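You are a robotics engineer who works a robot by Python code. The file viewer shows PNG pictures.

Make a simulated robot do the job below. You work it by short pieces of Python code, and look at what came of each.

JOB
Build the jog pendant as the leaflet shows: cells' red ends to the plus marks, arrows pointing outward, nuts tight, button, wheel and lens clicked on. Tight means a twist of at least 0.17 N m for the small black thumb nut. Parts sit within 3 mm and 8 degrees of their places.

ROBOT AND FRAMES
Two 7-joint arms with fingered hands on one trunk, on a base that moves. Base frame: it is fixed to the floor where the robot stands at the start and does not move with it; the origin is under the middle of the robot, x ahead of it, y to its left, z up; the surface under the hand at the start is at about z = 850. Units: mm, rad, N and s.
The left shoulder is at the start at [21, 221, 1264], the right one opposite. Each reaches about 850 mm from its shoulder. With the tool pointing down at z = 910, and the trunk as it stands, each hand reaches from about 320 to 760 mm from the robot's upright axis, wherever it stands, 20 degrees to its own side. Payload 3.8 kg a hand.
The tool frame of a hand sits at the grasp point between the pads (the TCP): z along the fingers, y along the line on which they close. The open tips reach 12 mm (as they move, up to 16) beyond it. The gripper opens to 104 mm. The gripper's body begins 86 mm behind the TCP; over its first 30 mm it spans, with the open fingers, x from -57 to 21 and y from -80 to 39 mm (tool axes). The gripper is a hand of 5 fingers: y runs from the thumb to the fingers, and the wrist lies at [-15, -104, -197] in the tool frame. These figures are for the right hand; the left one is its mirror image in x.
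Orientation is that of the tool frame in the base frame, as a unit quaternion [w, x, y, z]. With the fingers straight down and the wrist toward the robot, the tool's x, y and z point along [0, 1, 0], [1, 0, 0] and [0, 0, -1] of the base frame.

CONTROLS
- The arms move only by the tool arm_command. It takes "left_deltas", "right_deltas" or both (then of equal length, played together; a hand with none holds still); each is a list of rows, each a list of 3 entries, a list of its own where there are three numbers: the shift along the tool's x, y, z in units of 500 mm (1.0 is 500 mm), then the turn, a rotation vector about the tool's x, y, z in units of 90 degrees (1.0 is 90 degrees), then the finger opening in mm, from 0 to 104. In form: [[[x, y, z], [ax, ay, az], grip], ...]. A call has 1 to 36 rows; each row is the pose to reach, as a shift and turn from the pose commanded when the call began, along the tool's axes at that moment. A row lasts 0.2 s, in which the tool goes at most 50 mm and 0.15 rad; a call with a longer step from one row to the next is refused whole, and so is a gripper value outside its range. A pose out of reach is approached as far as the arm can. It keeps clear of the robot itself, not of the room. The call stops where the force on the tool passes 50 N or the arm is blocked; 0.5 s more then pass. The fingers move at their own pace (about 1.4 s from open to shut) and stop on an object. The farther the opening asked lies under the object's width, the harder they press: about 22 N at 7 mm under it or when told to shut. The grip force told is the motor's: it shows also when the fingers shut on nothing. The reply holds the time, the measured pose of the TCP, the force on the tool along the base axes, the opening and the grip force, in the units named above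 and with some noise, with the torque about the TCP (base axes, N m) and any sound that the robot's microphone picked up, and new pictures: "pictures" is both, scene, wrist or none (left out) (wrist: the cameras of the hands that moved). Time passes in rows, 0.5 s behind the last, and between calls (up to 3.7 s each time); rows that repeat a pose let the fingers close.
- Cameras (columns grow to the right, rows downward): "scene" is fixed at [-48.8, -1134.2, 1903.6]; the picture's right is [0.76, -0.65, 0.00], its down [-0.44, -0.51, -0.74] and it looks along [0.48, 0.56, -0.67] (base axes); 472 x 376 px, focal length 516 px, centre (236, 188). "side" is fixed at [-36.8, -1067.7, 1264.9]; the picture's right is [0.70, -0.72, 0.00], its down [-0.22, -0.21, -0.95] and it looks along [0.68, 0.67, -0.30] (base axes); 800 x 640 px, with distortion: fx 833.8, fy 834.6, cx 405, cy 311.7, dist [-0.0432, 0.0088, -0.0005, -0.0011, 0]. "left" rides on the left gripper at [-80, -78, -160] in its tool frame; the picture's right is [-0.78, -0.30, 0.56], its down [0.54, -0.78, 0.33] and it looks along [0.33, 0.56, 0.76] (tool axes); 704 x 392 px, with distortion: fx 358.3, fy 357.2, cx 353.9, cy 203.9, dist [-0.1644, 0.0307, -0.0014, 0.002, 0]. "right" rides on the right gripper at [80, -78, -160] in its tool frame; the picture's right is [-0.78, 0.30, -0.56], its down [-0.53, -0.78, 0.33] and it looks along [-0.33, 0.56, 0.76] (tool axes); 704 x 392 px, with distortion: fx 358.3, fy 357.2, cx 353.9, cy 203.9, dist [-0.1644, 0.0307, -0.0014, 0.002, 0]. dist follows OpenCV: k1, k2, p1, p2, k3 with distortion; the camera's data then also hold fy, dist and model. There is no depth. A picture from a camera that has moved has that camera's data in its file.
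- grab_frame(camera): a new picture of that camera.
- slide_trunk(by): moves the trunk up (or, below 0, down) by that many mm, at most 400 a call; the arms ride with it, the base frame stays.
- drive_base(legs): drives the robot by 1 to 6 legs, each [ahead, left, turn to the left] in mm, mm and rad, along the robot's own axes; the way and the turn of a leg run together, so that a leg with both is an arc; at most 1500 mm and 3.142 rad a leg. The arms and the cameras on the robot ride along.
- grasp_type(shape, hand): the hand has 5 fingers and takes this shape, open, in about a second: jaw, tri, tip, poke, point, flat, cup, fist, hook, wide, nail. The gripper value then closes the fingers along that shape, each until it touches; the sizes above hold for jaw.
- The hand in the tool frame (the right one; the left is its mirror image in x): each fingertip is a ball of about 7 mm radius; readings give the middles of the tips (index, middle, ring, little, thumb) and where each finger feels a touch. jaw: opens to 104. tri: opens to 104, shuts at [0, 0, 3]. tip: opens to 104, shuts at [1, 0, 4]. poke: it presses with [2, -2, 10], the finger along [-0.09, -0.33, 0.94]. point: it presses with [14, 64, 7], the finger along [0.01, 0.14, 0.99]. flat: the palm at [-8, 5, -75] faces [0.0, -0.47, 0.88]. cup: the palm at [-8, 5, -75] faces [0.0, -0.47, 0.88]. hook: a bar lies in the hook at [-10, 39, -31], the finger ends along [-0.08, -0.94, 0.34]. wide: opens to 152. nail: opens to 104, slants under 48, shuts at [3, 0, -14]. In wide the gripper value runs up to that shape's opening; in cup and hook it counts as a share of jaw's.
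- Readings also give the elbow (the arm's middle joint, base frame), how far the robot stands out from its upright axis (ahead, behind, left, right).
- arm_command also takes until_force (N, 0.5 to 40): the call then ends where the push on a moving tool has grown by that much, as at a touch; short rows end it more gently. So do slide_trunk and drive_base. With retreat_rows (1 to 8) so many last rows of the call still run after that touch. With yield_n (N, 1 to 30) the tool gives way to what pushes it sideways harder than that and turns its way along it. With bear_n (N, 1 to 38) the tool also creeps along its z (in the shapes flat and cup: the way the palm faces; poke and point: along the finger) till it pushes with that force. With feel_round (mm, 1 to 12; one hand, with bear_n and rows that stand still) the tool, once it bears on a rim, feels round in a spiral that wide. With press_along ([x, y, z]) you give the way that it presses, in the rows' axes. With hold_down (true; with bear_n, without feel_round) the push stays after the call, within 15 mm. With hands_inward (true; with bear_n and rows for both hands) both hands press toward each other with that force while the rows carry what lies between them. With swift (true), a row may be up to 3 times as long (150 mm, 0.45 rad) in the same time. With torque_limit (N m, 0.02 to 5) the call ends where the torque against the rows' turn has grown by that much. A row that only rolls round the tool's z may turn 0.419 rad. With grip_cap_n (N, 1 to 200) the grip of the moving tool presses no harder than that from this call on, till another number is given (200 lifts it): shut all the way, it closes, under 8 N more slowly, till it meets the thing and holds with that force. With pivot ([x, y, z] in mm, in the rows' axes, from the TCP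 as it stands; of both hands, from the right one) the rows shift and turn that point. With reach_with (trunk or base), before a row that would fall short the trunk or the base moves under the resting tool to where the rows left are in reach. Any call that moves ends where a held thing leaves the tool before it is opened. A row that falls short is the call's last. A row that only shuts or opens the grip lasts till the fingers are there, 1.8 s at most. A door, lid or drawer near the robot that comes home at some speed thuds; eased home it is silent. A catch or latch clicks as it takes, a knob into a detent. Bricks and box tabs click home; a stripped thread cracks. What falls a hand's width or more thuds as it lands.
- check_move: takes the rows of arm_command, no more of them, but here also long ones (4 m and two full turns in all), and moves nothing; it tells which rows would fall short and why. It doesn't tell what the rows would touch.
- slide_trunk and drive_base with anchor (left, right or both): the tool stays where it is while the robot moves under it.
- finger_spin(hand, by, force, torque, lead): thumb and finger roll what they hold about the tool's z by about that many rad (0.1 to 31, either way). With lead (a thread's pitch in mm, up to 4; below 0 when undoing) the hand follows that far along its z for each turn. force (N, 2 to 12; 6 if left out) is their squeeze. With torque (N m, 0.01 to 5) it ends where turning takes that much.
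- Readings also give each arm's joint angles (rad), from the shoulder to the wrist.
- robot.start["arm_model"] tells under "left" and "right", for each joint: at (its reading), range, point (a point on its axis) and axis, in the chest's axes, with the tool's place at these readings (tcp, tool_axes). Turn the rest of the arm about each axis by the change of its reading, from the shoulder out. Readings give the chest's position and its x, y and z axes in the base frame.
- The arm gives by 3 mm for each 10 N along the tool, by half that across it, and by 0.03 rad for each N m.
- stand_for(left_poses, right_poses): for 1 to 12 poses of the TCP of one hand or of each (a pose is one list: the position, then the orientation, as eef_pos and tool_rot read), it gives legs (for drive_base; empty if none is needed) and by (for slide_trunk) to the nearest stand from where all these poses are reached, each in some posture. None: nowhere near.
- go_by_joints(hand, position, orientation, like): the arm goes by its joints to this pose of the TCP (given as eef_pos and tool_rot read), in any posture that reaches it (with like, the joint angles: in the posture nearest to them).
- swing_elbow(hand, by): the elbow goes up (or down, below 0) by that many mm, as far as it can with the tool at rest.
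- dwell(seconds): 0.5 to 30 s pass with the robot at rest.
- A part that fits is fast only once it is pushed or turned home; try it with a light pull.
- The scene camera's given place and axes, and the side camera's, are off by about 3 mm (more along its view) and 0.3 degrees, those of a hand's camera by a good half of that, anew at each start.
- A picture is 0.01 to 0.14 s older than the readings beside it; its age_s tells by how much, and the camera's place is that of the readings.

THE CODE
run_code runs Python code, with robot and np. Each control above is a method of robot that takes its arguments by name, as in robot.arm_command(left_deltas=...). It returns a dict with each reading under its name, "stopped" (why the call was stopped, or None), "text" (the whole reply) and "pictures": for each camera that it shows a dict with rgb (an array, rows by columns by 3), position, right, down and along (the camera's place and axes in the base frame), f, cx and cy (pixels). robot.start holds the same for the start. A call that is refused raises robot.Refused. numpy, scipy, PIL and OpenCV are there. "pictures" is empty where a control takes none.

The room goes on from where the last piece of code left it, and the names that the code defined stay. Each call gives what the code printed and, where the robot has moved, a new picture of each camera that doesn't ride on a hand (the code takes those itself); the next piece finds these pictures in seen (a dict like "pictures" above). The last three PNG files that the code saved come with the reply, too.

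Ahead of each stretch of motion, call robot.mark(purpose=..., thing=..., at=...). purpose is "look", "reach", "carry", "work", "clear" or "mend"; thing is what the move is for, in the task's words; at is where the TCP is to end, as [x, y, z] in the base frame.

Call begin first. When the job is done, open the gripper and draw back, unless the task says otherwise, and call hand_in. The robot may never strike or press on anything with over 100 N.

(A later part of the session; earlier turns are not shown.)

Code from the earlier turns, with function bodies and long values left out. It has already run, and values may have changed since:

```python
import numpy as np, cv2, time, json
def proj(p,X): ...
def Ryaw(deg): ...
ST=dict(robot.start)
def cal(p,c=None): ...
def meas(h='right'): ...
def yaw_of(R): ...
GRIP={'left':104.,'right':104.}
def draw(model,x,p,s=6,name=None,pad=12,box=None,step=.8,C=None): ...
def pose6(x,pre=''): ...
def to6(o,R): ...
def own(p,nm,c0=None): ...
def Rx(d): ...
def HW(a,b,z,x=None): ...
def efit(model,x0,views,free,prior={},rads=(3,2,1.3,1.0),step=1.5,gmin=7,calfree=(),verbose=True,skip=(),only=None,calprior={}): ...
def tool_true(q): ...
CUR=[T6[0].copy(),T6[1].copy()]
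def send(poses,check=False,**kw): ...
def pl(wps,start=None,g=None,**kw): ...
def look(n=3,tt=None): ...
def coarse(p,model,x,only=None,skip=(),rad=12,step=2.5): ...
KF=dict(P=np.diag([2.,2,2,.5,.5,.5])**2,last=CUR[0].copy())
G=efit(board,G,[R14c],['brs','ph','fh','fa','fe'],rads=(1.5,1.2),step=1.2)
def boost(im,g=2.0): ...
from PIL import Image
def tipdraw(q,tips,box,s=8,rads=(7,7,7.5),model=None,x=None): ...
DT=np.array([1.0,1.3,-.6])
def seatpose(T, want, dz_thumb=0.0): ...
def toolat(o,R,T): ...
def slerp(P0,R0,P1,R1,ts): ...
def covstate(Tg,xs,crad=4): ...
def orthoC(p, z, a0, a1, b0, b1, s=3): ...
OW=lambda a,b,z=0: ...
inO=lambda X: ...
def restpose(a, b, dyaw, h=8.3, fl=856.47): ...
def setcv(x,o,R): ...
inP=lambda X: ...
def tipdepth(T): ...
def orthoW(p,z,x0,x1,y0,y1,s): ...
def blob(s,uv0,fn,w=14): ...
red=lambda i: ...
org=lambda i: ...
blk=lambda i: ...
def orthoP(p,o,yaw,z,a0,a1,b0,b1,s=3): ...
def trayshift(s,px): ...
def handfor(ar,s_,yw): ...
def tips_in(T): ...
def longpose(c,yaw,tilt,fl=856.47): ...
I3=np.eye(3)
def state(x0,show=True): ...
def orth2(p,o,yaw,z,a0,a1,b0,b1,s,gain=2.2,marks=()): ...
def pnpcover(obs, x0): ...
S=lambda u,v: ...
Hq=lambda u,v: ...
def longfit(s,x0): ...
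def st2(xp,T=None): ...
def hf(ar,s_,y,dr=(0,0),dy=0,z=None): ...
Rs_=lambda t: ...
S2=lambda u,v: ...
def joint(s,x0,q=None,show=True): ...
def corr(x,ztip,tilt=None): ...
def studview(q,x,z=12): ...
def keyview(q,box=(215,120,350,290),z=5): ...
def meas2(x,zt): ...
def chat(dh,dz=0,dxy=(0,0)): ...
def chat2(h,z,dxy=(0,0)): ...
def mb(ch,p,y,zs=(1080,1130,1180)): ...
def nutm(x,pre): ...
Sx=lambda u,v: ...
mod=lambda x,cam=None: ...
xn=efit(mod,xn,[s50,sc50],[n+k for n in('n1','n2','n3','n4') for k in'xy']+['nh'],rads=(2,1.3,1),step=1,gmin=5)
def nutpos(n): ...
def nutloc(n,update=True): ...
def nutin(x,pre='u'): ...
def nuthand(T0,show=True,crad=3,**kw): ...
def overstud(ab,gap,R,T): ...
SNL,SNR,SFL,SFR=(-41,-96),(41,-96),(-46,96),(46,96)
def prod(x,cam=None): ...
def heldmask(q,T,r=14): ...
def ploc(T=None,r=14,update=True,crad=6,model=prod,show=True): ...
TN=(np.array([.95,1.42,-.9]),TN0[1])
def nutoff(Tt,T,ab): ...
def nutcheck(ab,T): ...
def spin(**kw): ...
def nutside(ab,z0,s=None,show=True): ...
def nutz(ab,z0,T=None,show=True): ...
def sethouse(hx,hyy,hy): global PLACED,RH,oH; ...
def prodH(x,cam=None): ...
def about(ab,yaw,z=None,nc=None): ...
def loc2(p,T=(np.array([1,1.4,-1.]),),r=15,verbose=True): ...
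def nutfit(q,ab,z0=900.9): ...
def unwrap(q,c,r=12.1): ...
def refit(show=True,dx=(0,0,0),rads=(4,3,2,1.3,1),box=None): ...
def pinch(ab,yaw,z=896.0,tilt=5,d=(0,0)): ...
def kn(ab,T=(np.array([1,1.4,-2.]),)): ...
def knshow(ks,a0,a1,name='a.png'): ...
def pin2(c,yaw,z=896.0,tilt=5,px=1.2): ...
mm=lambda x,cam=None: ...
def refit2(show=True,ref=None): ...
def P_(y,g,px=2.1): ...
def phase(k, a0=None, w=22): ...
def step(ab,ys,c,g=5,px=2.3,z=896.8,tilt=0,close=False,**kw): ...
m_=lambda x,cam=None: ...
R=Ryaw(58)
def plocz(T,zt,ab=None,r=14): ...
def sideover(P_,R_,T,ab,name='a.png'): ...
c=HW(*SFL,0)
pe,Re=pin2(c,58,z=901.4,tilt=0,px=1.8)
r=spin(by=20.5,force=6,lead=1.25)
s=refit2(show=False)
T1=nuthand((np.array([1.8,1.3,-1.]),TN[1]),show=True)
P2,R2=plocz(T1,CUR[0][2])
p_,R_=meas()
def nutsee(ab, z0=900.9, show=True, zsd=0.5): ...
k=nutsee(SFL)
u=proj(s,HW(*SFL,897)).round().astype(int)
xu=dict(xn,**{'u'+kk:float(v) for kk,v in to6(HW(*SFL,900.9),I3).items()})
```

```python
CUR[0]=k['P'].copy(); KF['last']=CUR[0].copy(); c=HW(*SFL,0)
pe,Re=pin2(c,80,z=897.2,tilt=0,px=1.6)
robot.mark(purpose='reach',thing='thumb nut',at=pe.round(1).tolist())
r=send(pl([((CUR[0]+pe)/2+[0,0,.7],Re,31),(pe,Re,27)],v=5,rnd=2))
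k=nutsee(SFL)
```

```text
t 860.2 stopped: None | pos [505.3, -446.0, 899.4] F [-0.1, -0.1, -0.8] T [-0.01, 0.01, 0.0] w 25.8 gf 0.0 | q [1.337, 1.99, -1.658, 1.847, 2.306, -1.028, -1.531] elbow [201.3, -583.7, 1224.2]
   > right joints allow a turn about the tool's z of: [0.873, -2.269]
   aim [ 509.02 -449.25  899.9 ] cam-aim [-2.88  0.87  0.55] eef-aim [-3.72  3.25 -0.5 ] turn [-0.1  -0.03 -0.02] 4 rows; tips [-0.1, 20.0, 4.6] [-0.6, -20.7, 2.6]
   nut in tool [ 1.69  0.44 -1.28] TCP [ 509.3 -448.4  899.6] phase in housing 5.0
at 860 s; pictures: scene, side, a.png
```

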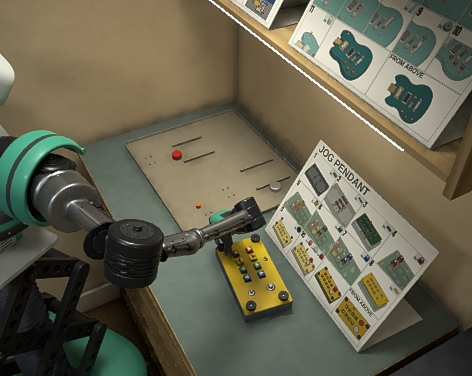

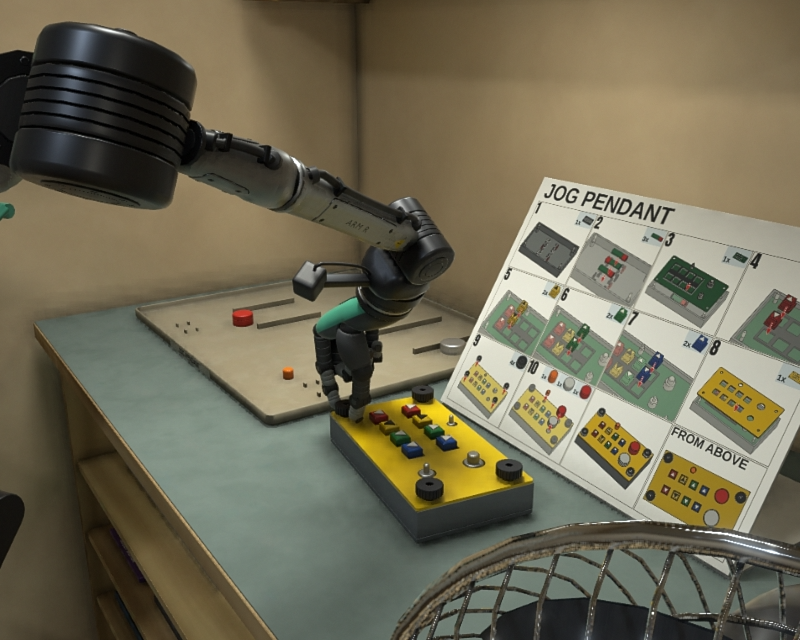

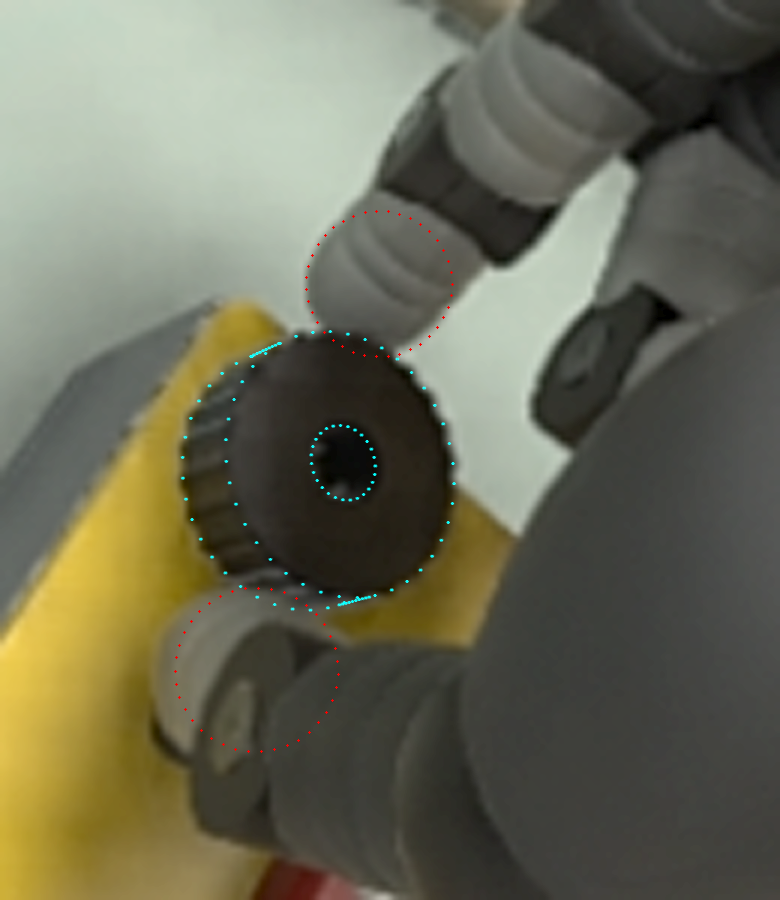

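```python
CUR[0]=k['P'].copy(); KF['last']=CUR[0].copy()
robot.mark(purpose='work',thing='thumb nut',at=pin2(c,55,z=897.2,tilt=0,px=1.6)[0].round(1).tolist())
def wstep(ab,y0,y1,close=False,px=1.6,z=897.0,tilt=0,rate=2.5,show=True,**kw):
    c=HW(*ab,0); n=max(1,int(np.ceil(abs(y1-y0)/rate)))
    ps=[(*pin2(c,y,z=z,tilt=tilt,px=px),4) for y in np.linspace(y0,y1,n+1)]
    ps=([ps[0]]*2 if close else [])+ps[1:]
    P0=CUR[0].copy(); r=send(ps,**kw)
    if r['stopped']:
        y=yaw_of(meas()[1])-.3; CUR[0],CUR[1]=pin2(c,y,z=z,tilt=tilt,px=px)
    k=nutsee(ab,show=show); k['r']=r; print('   == yaw %.1f'%yaw_of(meas()[1]),'Tz',r['right_ft_torque'][2],'F tool',(CUR[1].T@np.array(r['right_force'])).round(1)); return k
k=wstep(SFL,80,70,close=True,grip_cap_n=12,torque_limit=.22)
```

```text
t 862.3 stopped: None | pos [504.9, -446.2, 899.4] F [-0.8, 3.5, -0.2] T [0.03, 0.01, 0.11] w 18.4 gf 11.7 | q [1.321, 2.047, -1.667, 1.906, 2.307, -0.906, -1.41] elbow [187.1, -583.1, 1231.1]
   > right_touch: [[0.0, 12.7, 4.3], -, -, -, [-0.9, -12.3, 2.5]]
   > right joints allow a turn about the tool's z of: [0.698, -2.443]
   aim [ 508.73 -449.46  899.7 ] cam-aim [-2.24  1.9  -0.02] eef-aim [-3.83  3.26 -0.3 ] turn [ 0.26 -0.26  0.08] 6 rows; tips [1.0, 16.2, 4.1] [-2.4, -16.8, 2.7]
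   nut in tool [ 1.59  0.69 -1.44] TCP [ 508.9 -448.9  899.5] phase in housing 4.9
   == yaw 70.1 Tz 0.11 F tool [1.9 3.  0.2]
at 862 s; pictures: scene, side, a.png
```

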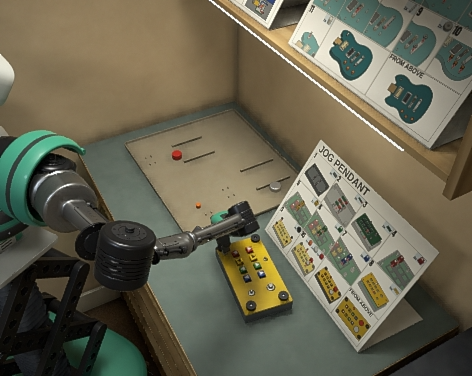

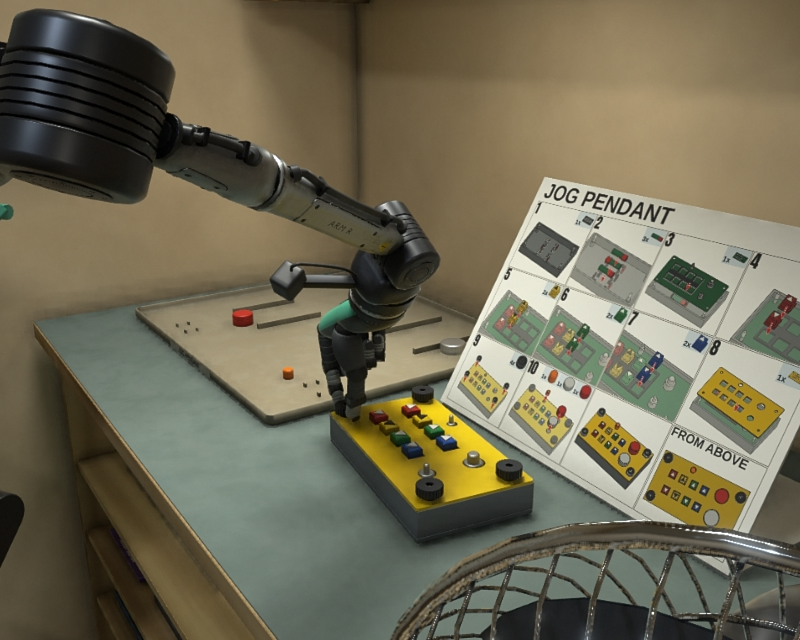

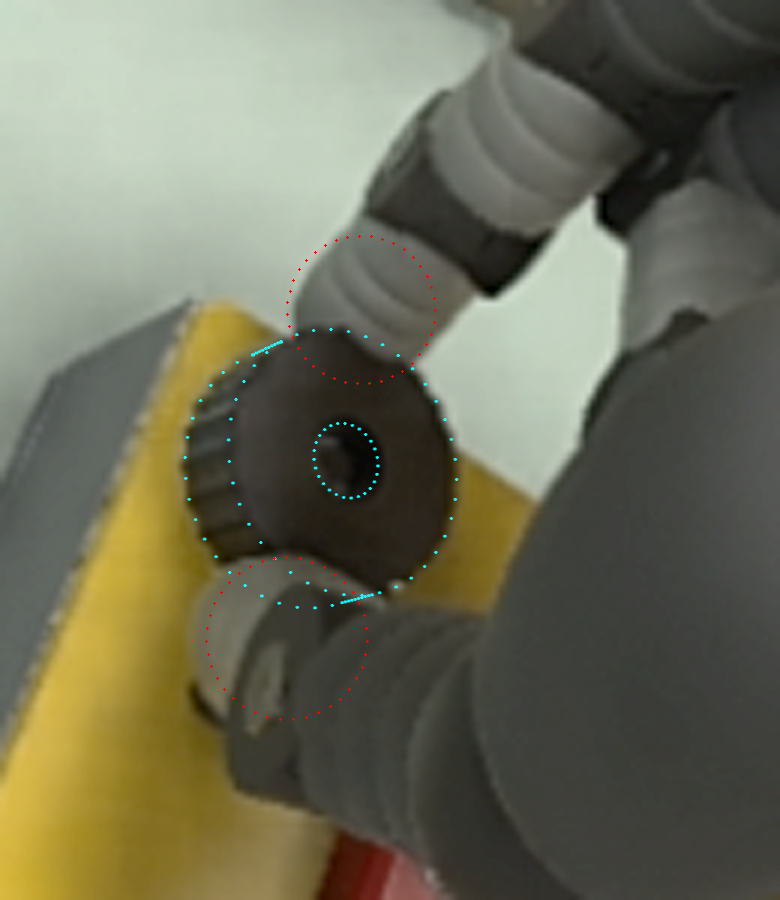

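```python
k=wstep(SFL,70,60,torque_limit=.17)
```

```text
t 863.6 stopped: None | pos [503.6, -446.8, 899.3] F [-0.7, 4.2, -0.7] T [0.03, 0.0, 0.16] w 18.2 gf 12.1 | q [1.29, 2.098, -1.665, 1.972, 2.283, -0.778, -1.267] elbow [174.4, -582.6, 1239.4]
   > right_touch: [[0.0, 12.7, 3.4], -, -, -, [-1.9, -12.2, 3.6]]
   > right joints allow a turn about the tool's z of: [0.524, -2.618]
   aim [ 508.4  -449.61  899.7 ] cam-aim [-3.8   2.38  0.24] eef-aim [-4.8   2.81 -0.4 ] turn [ 0.28 -0.16  0.52] 4 rows; tips [1.0, 16.2, 4.1] [-3.1, -16.1, 3.0]
   nut in tool [ 0.51  1.2  -1.28] TCP [ 507.5 -449.   899.6] phase in housing 4.5
   == yaw 60.5 Tz 0.16 F tool [2.7 3.3 0.7]
at 864 s; pictures: scene, side, a.png
```

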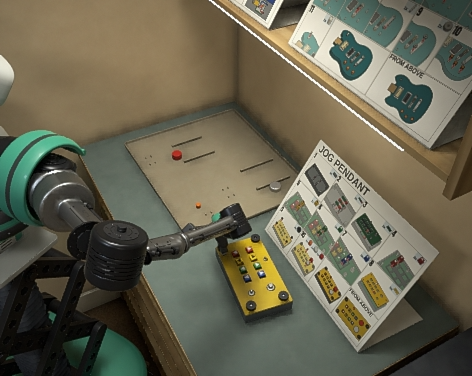

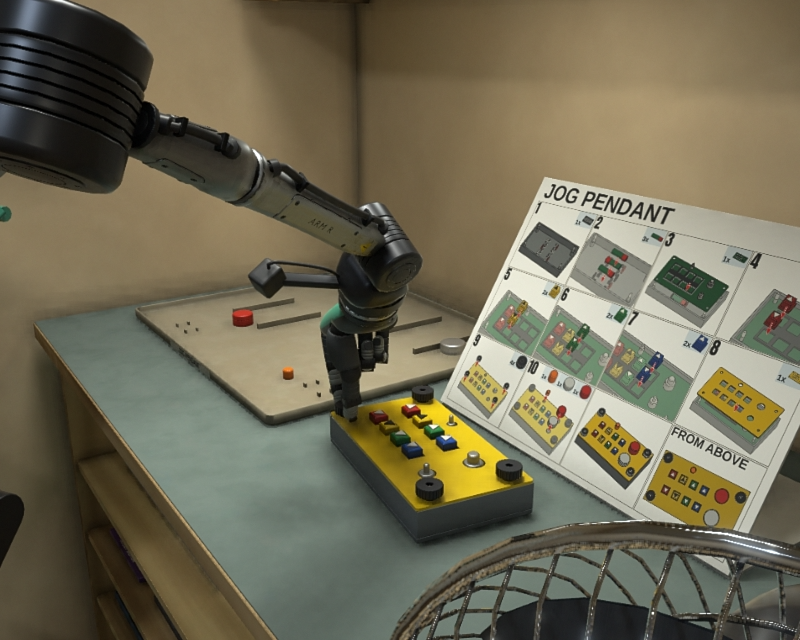

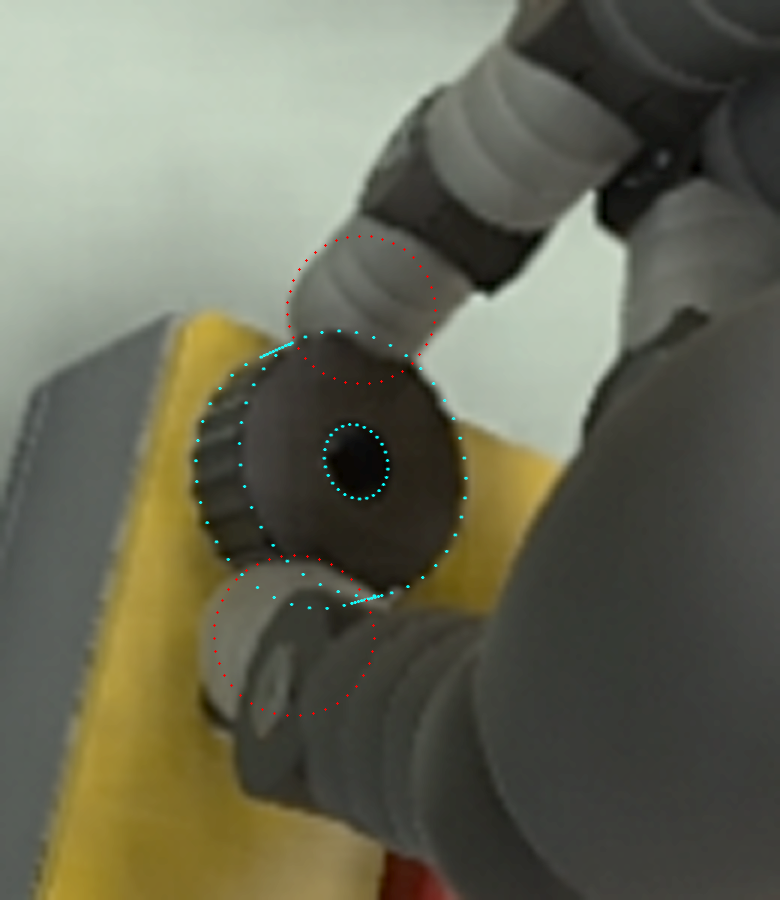

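```python
CUR[0]=CUR[0]+CUR[1]@np.array([0,-.6,0])
k=wstep(SFL,60,52,px=2.2,grip_cap_n=15,torque_limit=.12,rate=2)
```

```text
t 864.9 stopped: None | pos [503.4, -446.6, 899.5] F [-2.3, 4.5, 0.0] T [0.04, 0.0, 0.17] w 18.2 gf 15.1 | q [1.243, 2.135, -1.651, 2.033, 2.244, -0.663, -1.121] elbow [165.7, -580.9, 1249.1]
   > right_touch: [[-1.1, 12.3, 3.6], -, -, -, [0.3, -10.7, 2.5]]
   > right joints allow a turn about the tool's z of: [0.524, -2.618]
   aim [ 508.6  -450.07  899.7 ] cam-aim [-4.33  2.44 -0.73] eef-aim [-5.2   3.47 -0.2 ] turn [0.13 0.03 0.46] 4 rows; tips [0.9, 16.3, 3.5] [-0.2, -15.9, 2.5]
   nut in tool [-2.39  1.56 -1.29] TCP [ 504.8 -447.4  899.6] phase in housing 5.1
   == yaw 52.5 Tz 0.17 F tool [4.6 2.1 0. ]
at 865 s; pictures: scene, side, a.png
```

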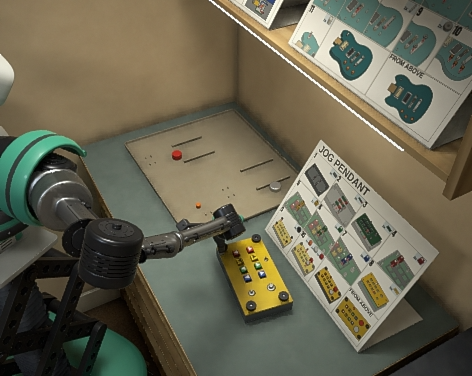

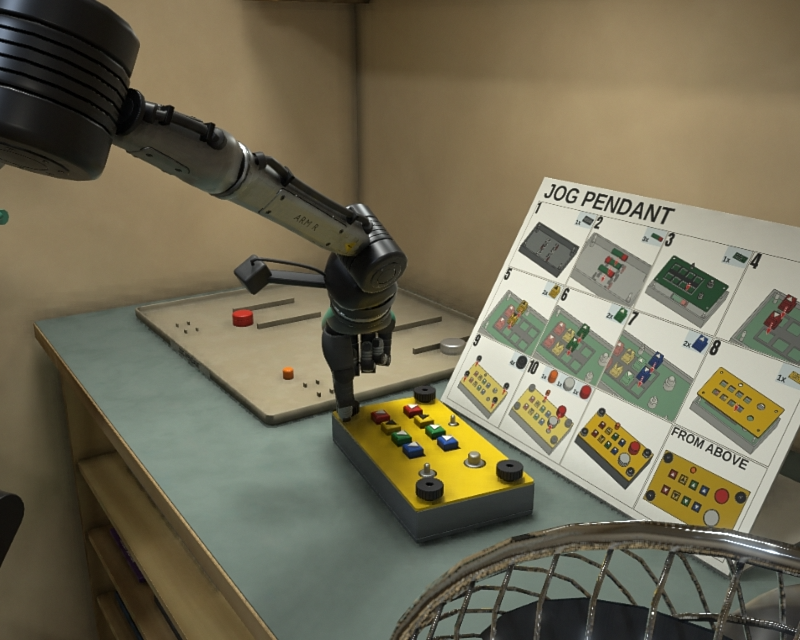

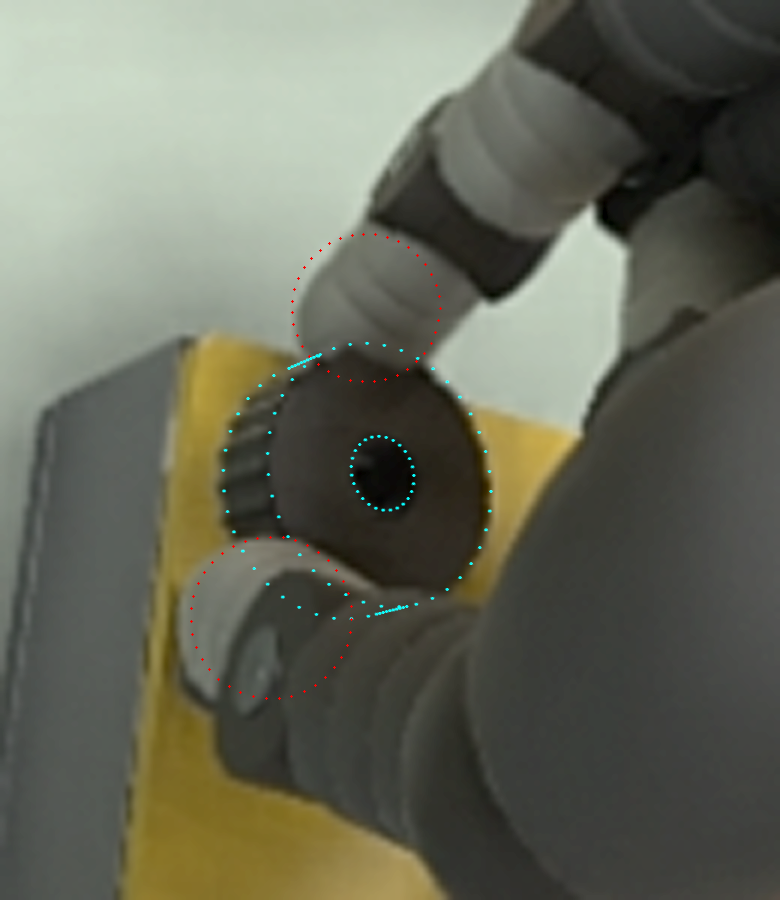

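```python
r=send([(CUR[0],CUR[1],27)],grip_cap_n=14)
s=refit2(show=False); k=nutsee(SFL); CUR[0]=k['P'].copy(); KF['last']=CUR[0].copy()
def windback(ab,y0,y1,px=3.5,z=897.0,tilt=0,g=27):
    c=HW(*ab,0); n=max(2,int(np.ceil(abs(y1-y0)/6.5)))
    r=send([(*pin2(c,y,z=z+(.6 if i<n-1 else 0),tilt=tilt,px=px),g) for i,y in enumerate(np.linspace(y0,y1,n+1)[1:])])
    k=nutsee(ab); CUR[0]=k['P'].copy(); KF['last']=CUR[0].copy(); return k
k=windback(SFL,52,88)
```

```text
t 867.0 stopped: None | pos [503.1, -446.3, 899.0] F [0.5, -0.3, 0.1] T [0.01, 0.02, -0.01] w 27.2 gf 0.1 | q [1.243, 2.133, -1.651, 2.033, 2.244, -0.667, -1.122] elbow [162.4, -576.8, 1247.3]
   > right_mean force: [-0.08, 0.22, 0.31]
   > right joints allow a turn about the tool's z of: [0.524, -2.793]
   aim [ 508.6  -450.07  899.7 ] cam-aim [-3.28  3.22 -1.62] eef-aim [-5.5   3.77 -0.7 ] turn [0.14 0.03 0.7 ] 1 rows; tips [1.3, 20.6, 4.0] [0.3, -20.9, 3.4]
hx=517.10(0.11) hyy=-554.76(0.10) hy=-21.65(0.06) [side n=281 e=0.22]
   shift 0.79 -0.97 -0.7
   nut in tool [-2.99  1.42 -1.47] TCP [ 506.5 -447.8  899.4] phase in housing 5.0
t 868.7 stopped: None | pos [513.1, -451.3, 900.2] F [-1.7, 0.5, 0.4] T [-0.02, 0.01, -0.02] w 26.7 gf 0.1 | q [1.342, 1.927, -1.644, 1.765, 2.323, -1.134, -1.651] elbow [219.2, -580.4, 1220.9]
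   > right_touch: [-, -, -, -, [-6.3, -28.4, 5.1]]
   > right joints allow a turn about the tool's z of: [1.047, -2.094]
   aim [ 513.21 -449.98  899.7 ] cam-aim [-0.91 -1.09  0.66] eef-aim [-0.11 -1.32  0.5 ] turn [ 0.32 -0.37 -0.08] 6 rows; tips [0.4, 21.2, 4.0] [0.3, -20.9, 3.4]
   nut in tool [ 7.04  2.47 -1.34] TCP [ 516.7 -451.3  899.6] phase in housing 5.0
at 869 s; pictures: scene, side, a.png
```

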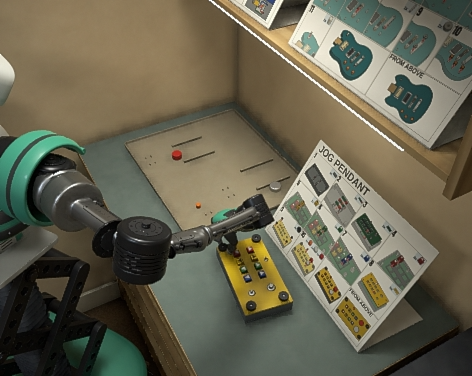

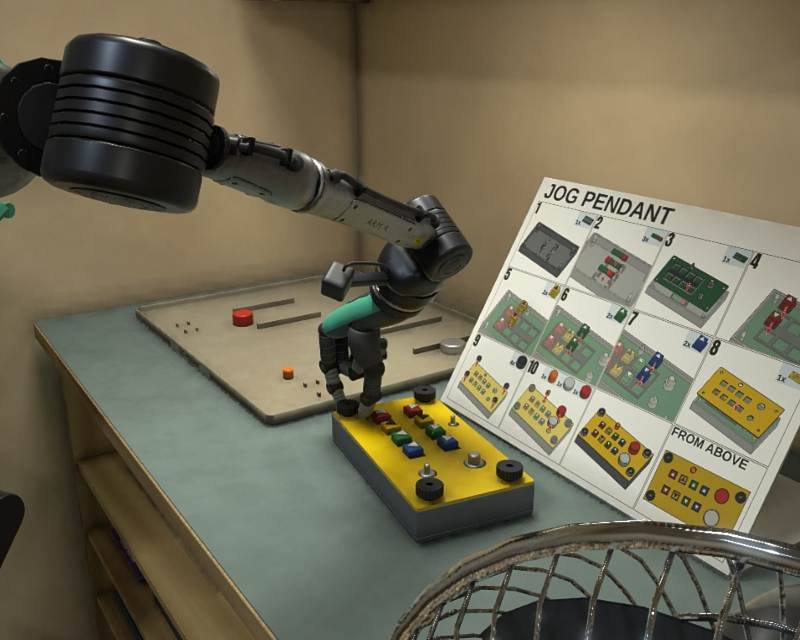

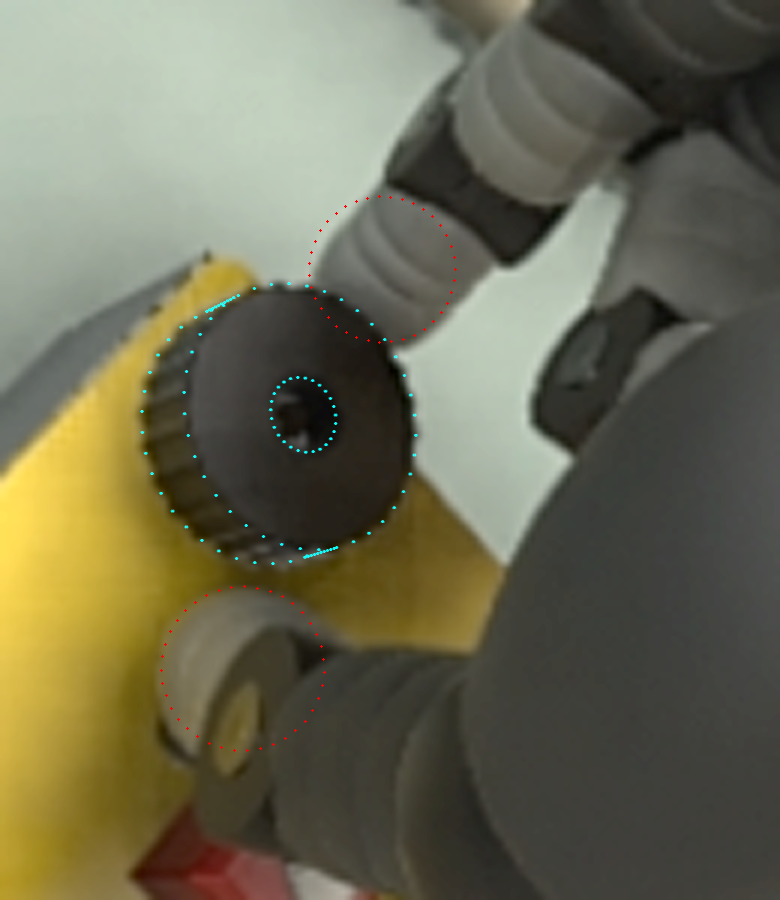

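```python
CUR[0]=(k['P']+np.array([513.21,-449.98,899.7]))/2; KF['last']=CUR[0].copy()
c=HW(*SFL,0); r=send([(*pin2(c,y,z=897.0,tilt=0,px=3.5),27) for y in(85,82,80)])
k=nutsee(SFL)
```

```text
t 869.8 stopped: None | pos [510.4, -449.9, 901.2] F [0.5, 0.1, 0.1] T [0.01, 0.01, -0.01] w 26.7 gf 0.1 | q [1.33, 1.979, -1.649, 1.822, 2.321, -1.037, -1.548] elbow [204.0, -582.1, 1224.1]
   > right joints allow a turn about the tool's z of: [0.873, -2.269]
   aim [ 512.97 -450.45  899.7 ] cam-aim [-2.32  0.35  0.27] eef-aim [-2.57  0.55  1.5 ] turn [ 0.24 -0.19 -0.  ] 3 rows; tips [0.4, 21.2, 4.0] [0.3, -20.9, 3.4]
   nut in tool [ 4.88  2.11 -1.25] TCP [ 514.2 -451.5  899.6] phase in housing 4.8
at 870 s; pictures: scene, side, a.png
```

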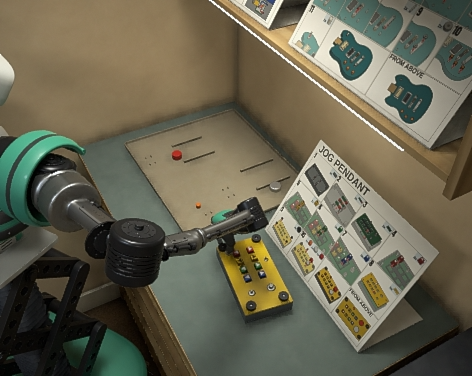

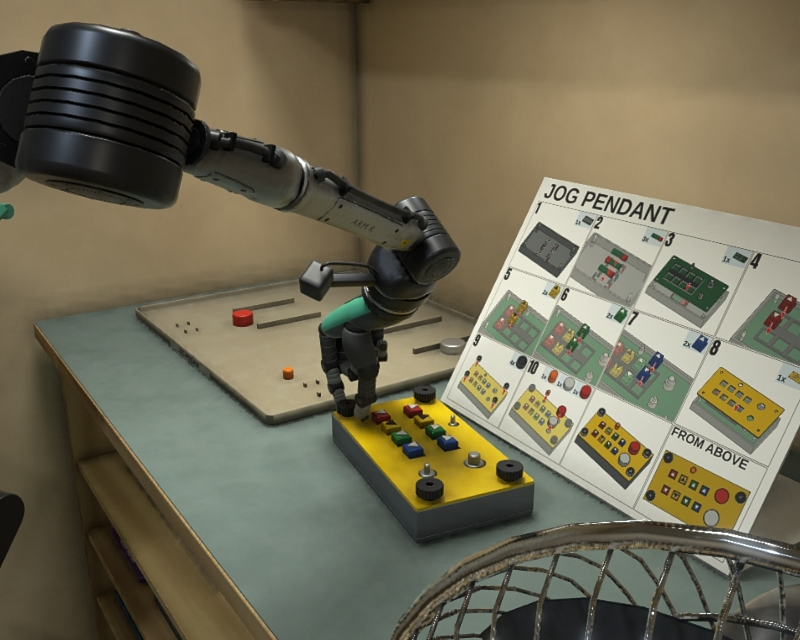

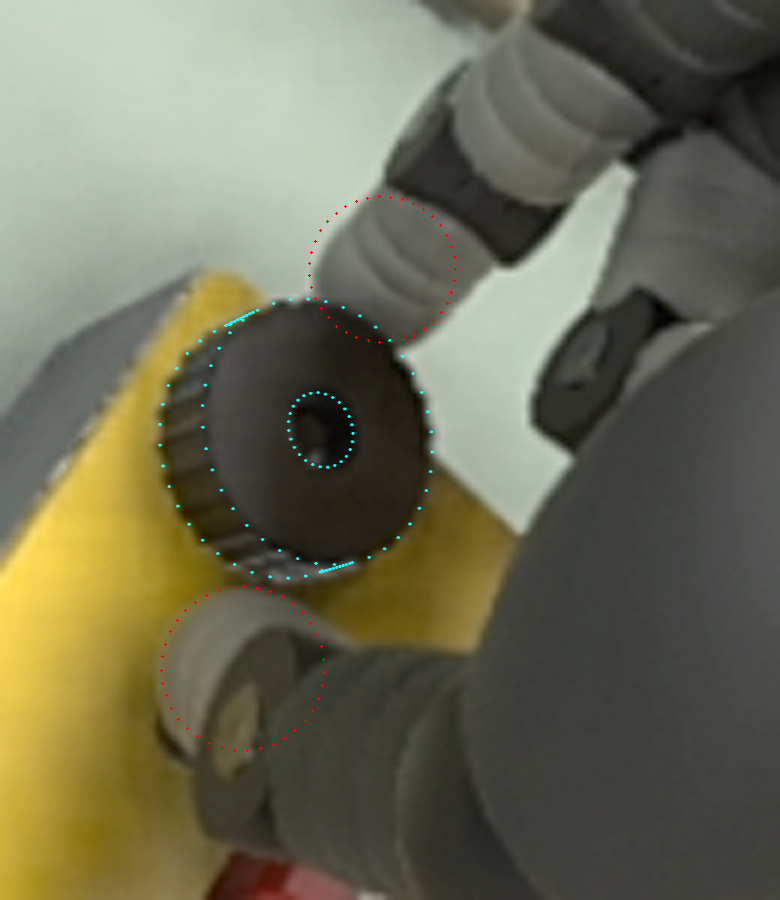

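```python
CUR[0]=k['P'].copy(); KF['last']=CUR[0].copy()
def pin3(c,yaw,z=897.0,tilt=0,px=3.8,py=.4):
    R=Ryaw(yaw)@Rx(-tilt); return np.r_[c[:2],z]-R@np.array([px,py,2.7]),R
def stroke(ab,y0,y1,cap=14,lim=.215,rate=3,**kw):
    c=HW(*ab,0); n=int(np.ceil(abs(y1-y0)/rate)); g0=GRIP['right']
    ps=[(*pin3(c,y,**kw),4) for y in np.linspace(y0,y1,n+1)]; ps=[(ps[0][0],ps[0][1],g0),ps[0],ps[0]]+ps[1:]
    r=send(ps,grip_cap_n=cap,torque_limit=lim); y=yaw_of(meas()[1])
    if r['stopped']: CUR[0],CUR[1]=pin3(c,y-.3,**kw)
    k1=nutsee(ab); print('   == yaw %.1f'%y,'Tz',r['right_ft_torque'][2],'F tool',(CUR[1].T@np.array(r['right_force'])).round(1))
    r2=send([(CUR[0],CUR[1],27)]); refit2(show=False); k2=nutsee(ab,show=False); CUR[0]=k2['P'].copy(); KF['last']=CUR[0].copy()
    return k1,k2
k1,k=stroke(SFL,80,53)
```

```text
t 873.9 stopped: None | pos [510.2, -450.1, 900.1] F [4.3, -0.8, 0.1] T [0.02, -0.03, 0.12] w 18.2 gf 13.8 | q [1.25, 2.119, -1.648, 2.002, 2.269, -0.682, -1.157] elbow [165.9, -578.7, 1245.4]
   > right_touch: [[0.5, 11.5, 4.0], -, -, -, [-0.2, -12.1, 2.5]]
   > right joints allow a turn about the tool's z of: [0.524, -2.618]
   aim [ 512.55 -451.17  899.7 ] cam-aim [-1.2  -0.01  1.36] eef-aim [-2.35  1.07  0.4 ] turn [ 0.43 -0.43  0.34] 12 rows; tips [-0.5, 15.3, 4.4] [-2.2, -16.4, 2.3]
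   nut in tool [ 6.4   0.27 -1.22] TCP [ 514.7 -452.6  899.7] phase in housing 5.5
   == yaw 53.3 Tz 0.12 F tool [-3.9  1.9 -0.1]
t 875.8 stopped: None | pos [509.5, -450.9, 899.2] F [-0.9, 0.5, 0.3] T [0.01, 0.0, 0.0] w 26.3 gf 0.0 | q [1.25, 2.119, -1.649, 2.004, 2.269, -0.682, -1.157] elbow [165.9, -578.7, 1245.4]
   > right_mean force: [1.19, 0.19, -0.29]
   > right joints allow a turn about the tool's z of: [0.524, -2.618]
   aim [ 512.55 -451.17  899.7 ] cam-aim [-2.19  0.81  0.24] eef-aim [-3.05  0.27 -0.5 ] turn [ 0.32 -0.44  0.36] 1 rows; tips [0.3, 21.6, 3.7] [-1.1, -21.3, 2.8]
hx=516.64(0.11) hyy=-554.68(0.10) hy=-21.33(0.06) [side n=288 e=0.24]
   shift -0.45 0.08 0.31
   nut in tool [ 5.78  0.39 -1.17] TCP [ 513.1 -452.3  899.7] phase in housing 5.6
at 876 s; pictures: scene, side, a.png
```

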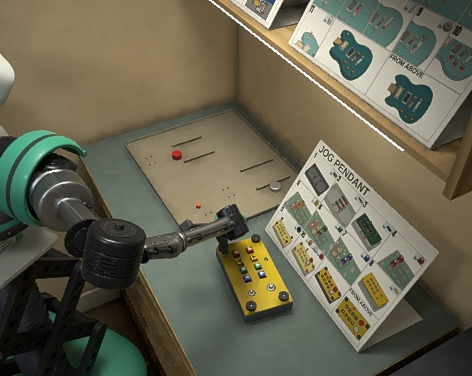

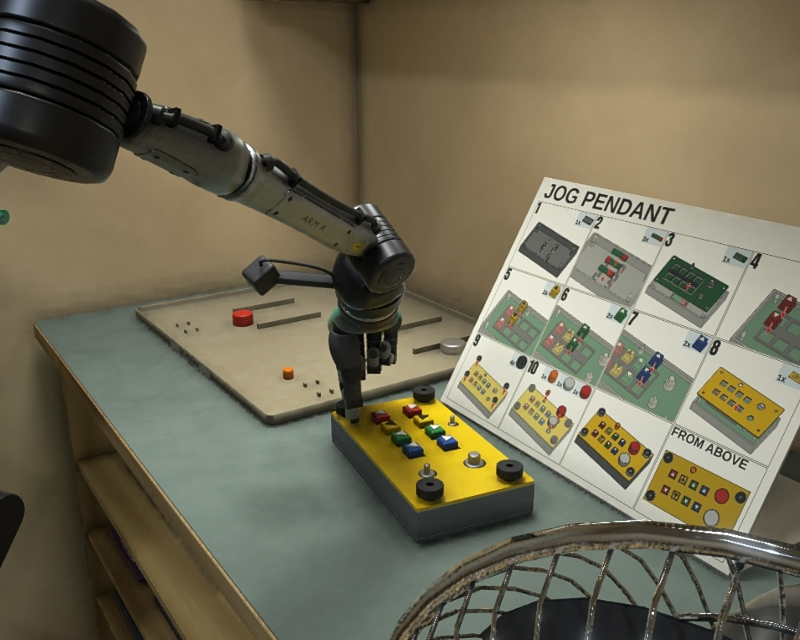

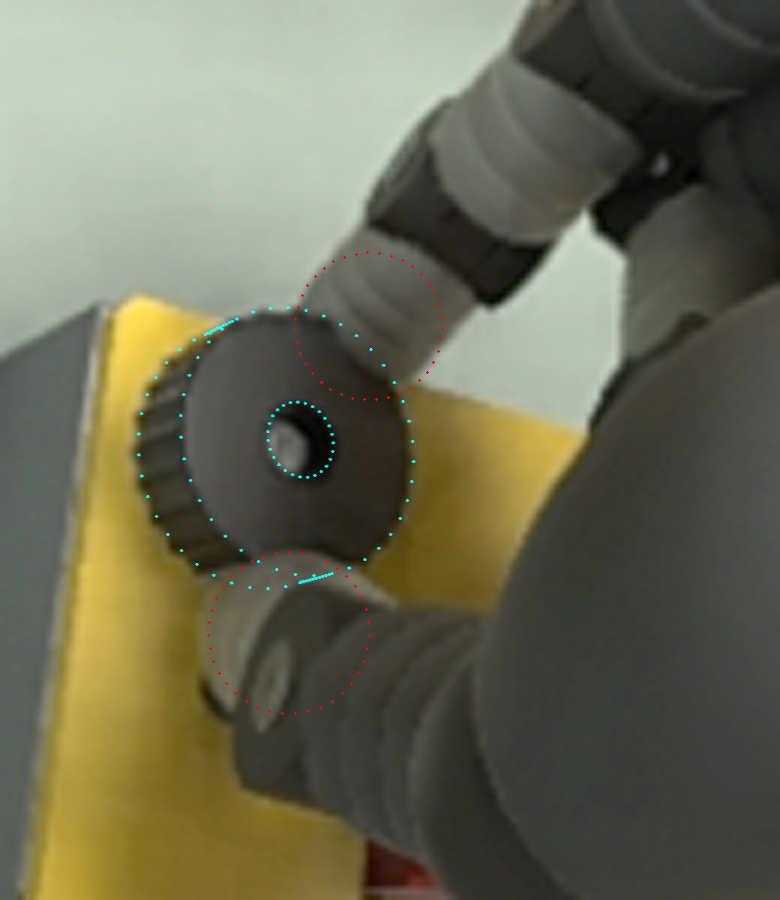

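```python
c=HW(*SFR,0); pe,Re=pin3(c,84,z=897.0+7,px=2.0,py=.8)
robot.mark(purpose='reach',thing='thumb nut',at=(pe-[0,0,7]).round(1).tolist())
ps=pl([(CUR[0]+[0,0,22],CUR[1],32),(pin3(c,88,z=919)[0],88,34),(pe,Re,34)],v=22,w=.11,rnd=8)
r=send(ps,check=True)
q=ploc((np.array([1,1.4,6.]),),15); k=nutsee(SFR)
```

```text
t 878.1 stopped: None | pos [590.4, -480.7, 908.1] F [0.0, 0.4, 0.1] T [0.02, 0.0, 0.01] w 32.4 gf 0.0 | q [1.312, 1.7, -1.552, 1.4, 2.36, -1.237, -1.655] elbow [282.0, -566.7, 1201.3]
   > right joints allow a turn about the tool's z of: [1.047, -1.745]
   aim [ 596.32 -482.99  906.7 ] cam-aim [-4.62  1.08  2.01] eef-aim [-5.92  2.29  1.4 ] turn [ 0.24 -0.21 -0.1 ] 9 rows; tips [0.4, 24.1, 3.8] [0.0, -24.8, 3.2]
 [v148 n=80 e=0.09]
   cal v148 [-0.58 -2.36  0.29 -0.06 -0.22 -0.07] sd [0.76 0.68 0.36 0.17 0.22 0.13]
   true-aim [-1.89  1.64 -0.17] turn [-0.17  0.13  0.1 ]
   nut in tool [ 0.8  -0.32  5.76] TCP [ 595.2 -481.8  906.7] phase in housing 2.5
at 878 s; pictures: scene, side, b.png, a.png
```

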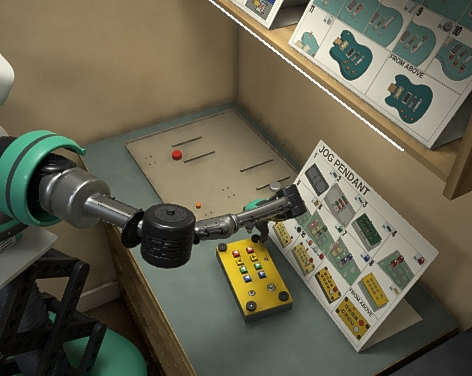

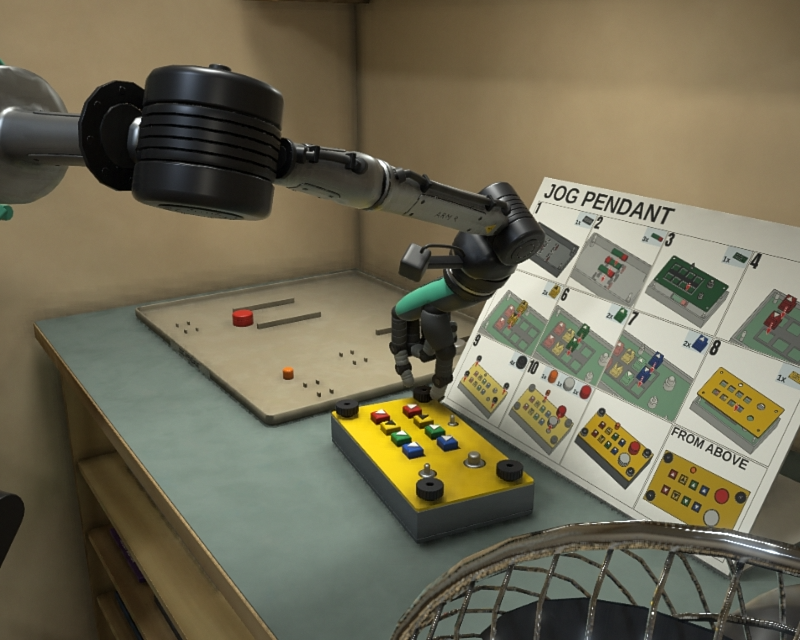

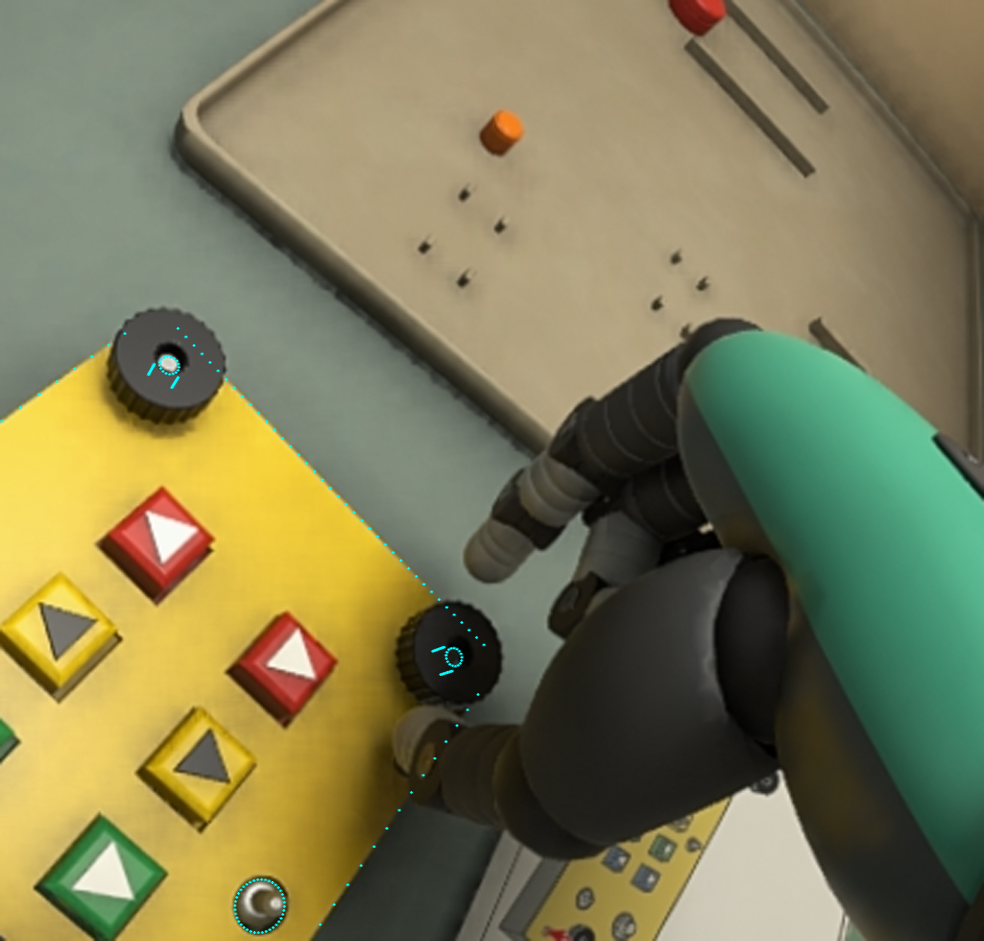

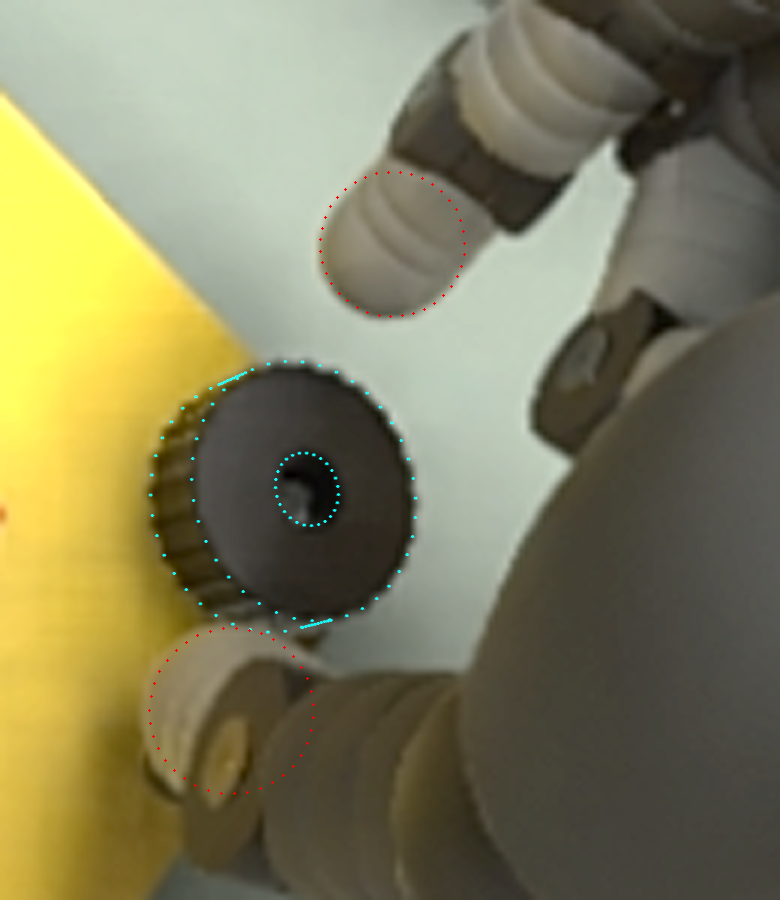

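```python
CUR[0]=(k['P']+q['T'][0])/2; KF['last']=CUR[0].copy()
robot.mark(purpose='work',thing='thumb nut',at=pin3(c,60,px=2.2,py=.6)[0].round(1).tolist())
ps=[(*pin3(c,y,z=z,px=2.2,py=.6),g) for y,z,g in((83,901,32),(82,898,30),(81,897,28),(81,897,28),(81,897,4),(81,897,4),(81,897,4))]
r=send(ps,grip_cap_n=10); k=nutsee(SFR)
```

```text
t 880.7 stopped: None | pos [593.5, -481.8, 900.1] F [0.5, 1.8, -0.1] T [0.03, 0.01, -0.03] w 16.7 gf 9.7 | q [1.302, 1.702, -1.566, 1.4, 2.375, -1.19, -1.63] elbow [279.6, -570.2, 1200.7]
   > right_mean force: [0.49, 1.19, 0.23]
   > right_touch: [[0.1, 12.2, 4.4], -, -, -, [0.1, -12.0, 3.5]]
   > right joints allow a turn about the tool's z of: [1.047, -1.745]
   aim [ 596.49 -482.92  899.7 ] cam-aim [-1.87  1.01 -0.08] eef-aim [-2.99  1.12  0.4 ] turn [ 0.4  -0.1  -0.12] 7 rows; tips [0.5, 16.4, 4.6] [-0.6, -18.1, 2.8]
   nut in tool [ 3.6   0.22 -1.36] TCP [ 597.9 -482.8  899.5] phase in housing 3.1
at 881 s; pictures: scene, side, a.png
```

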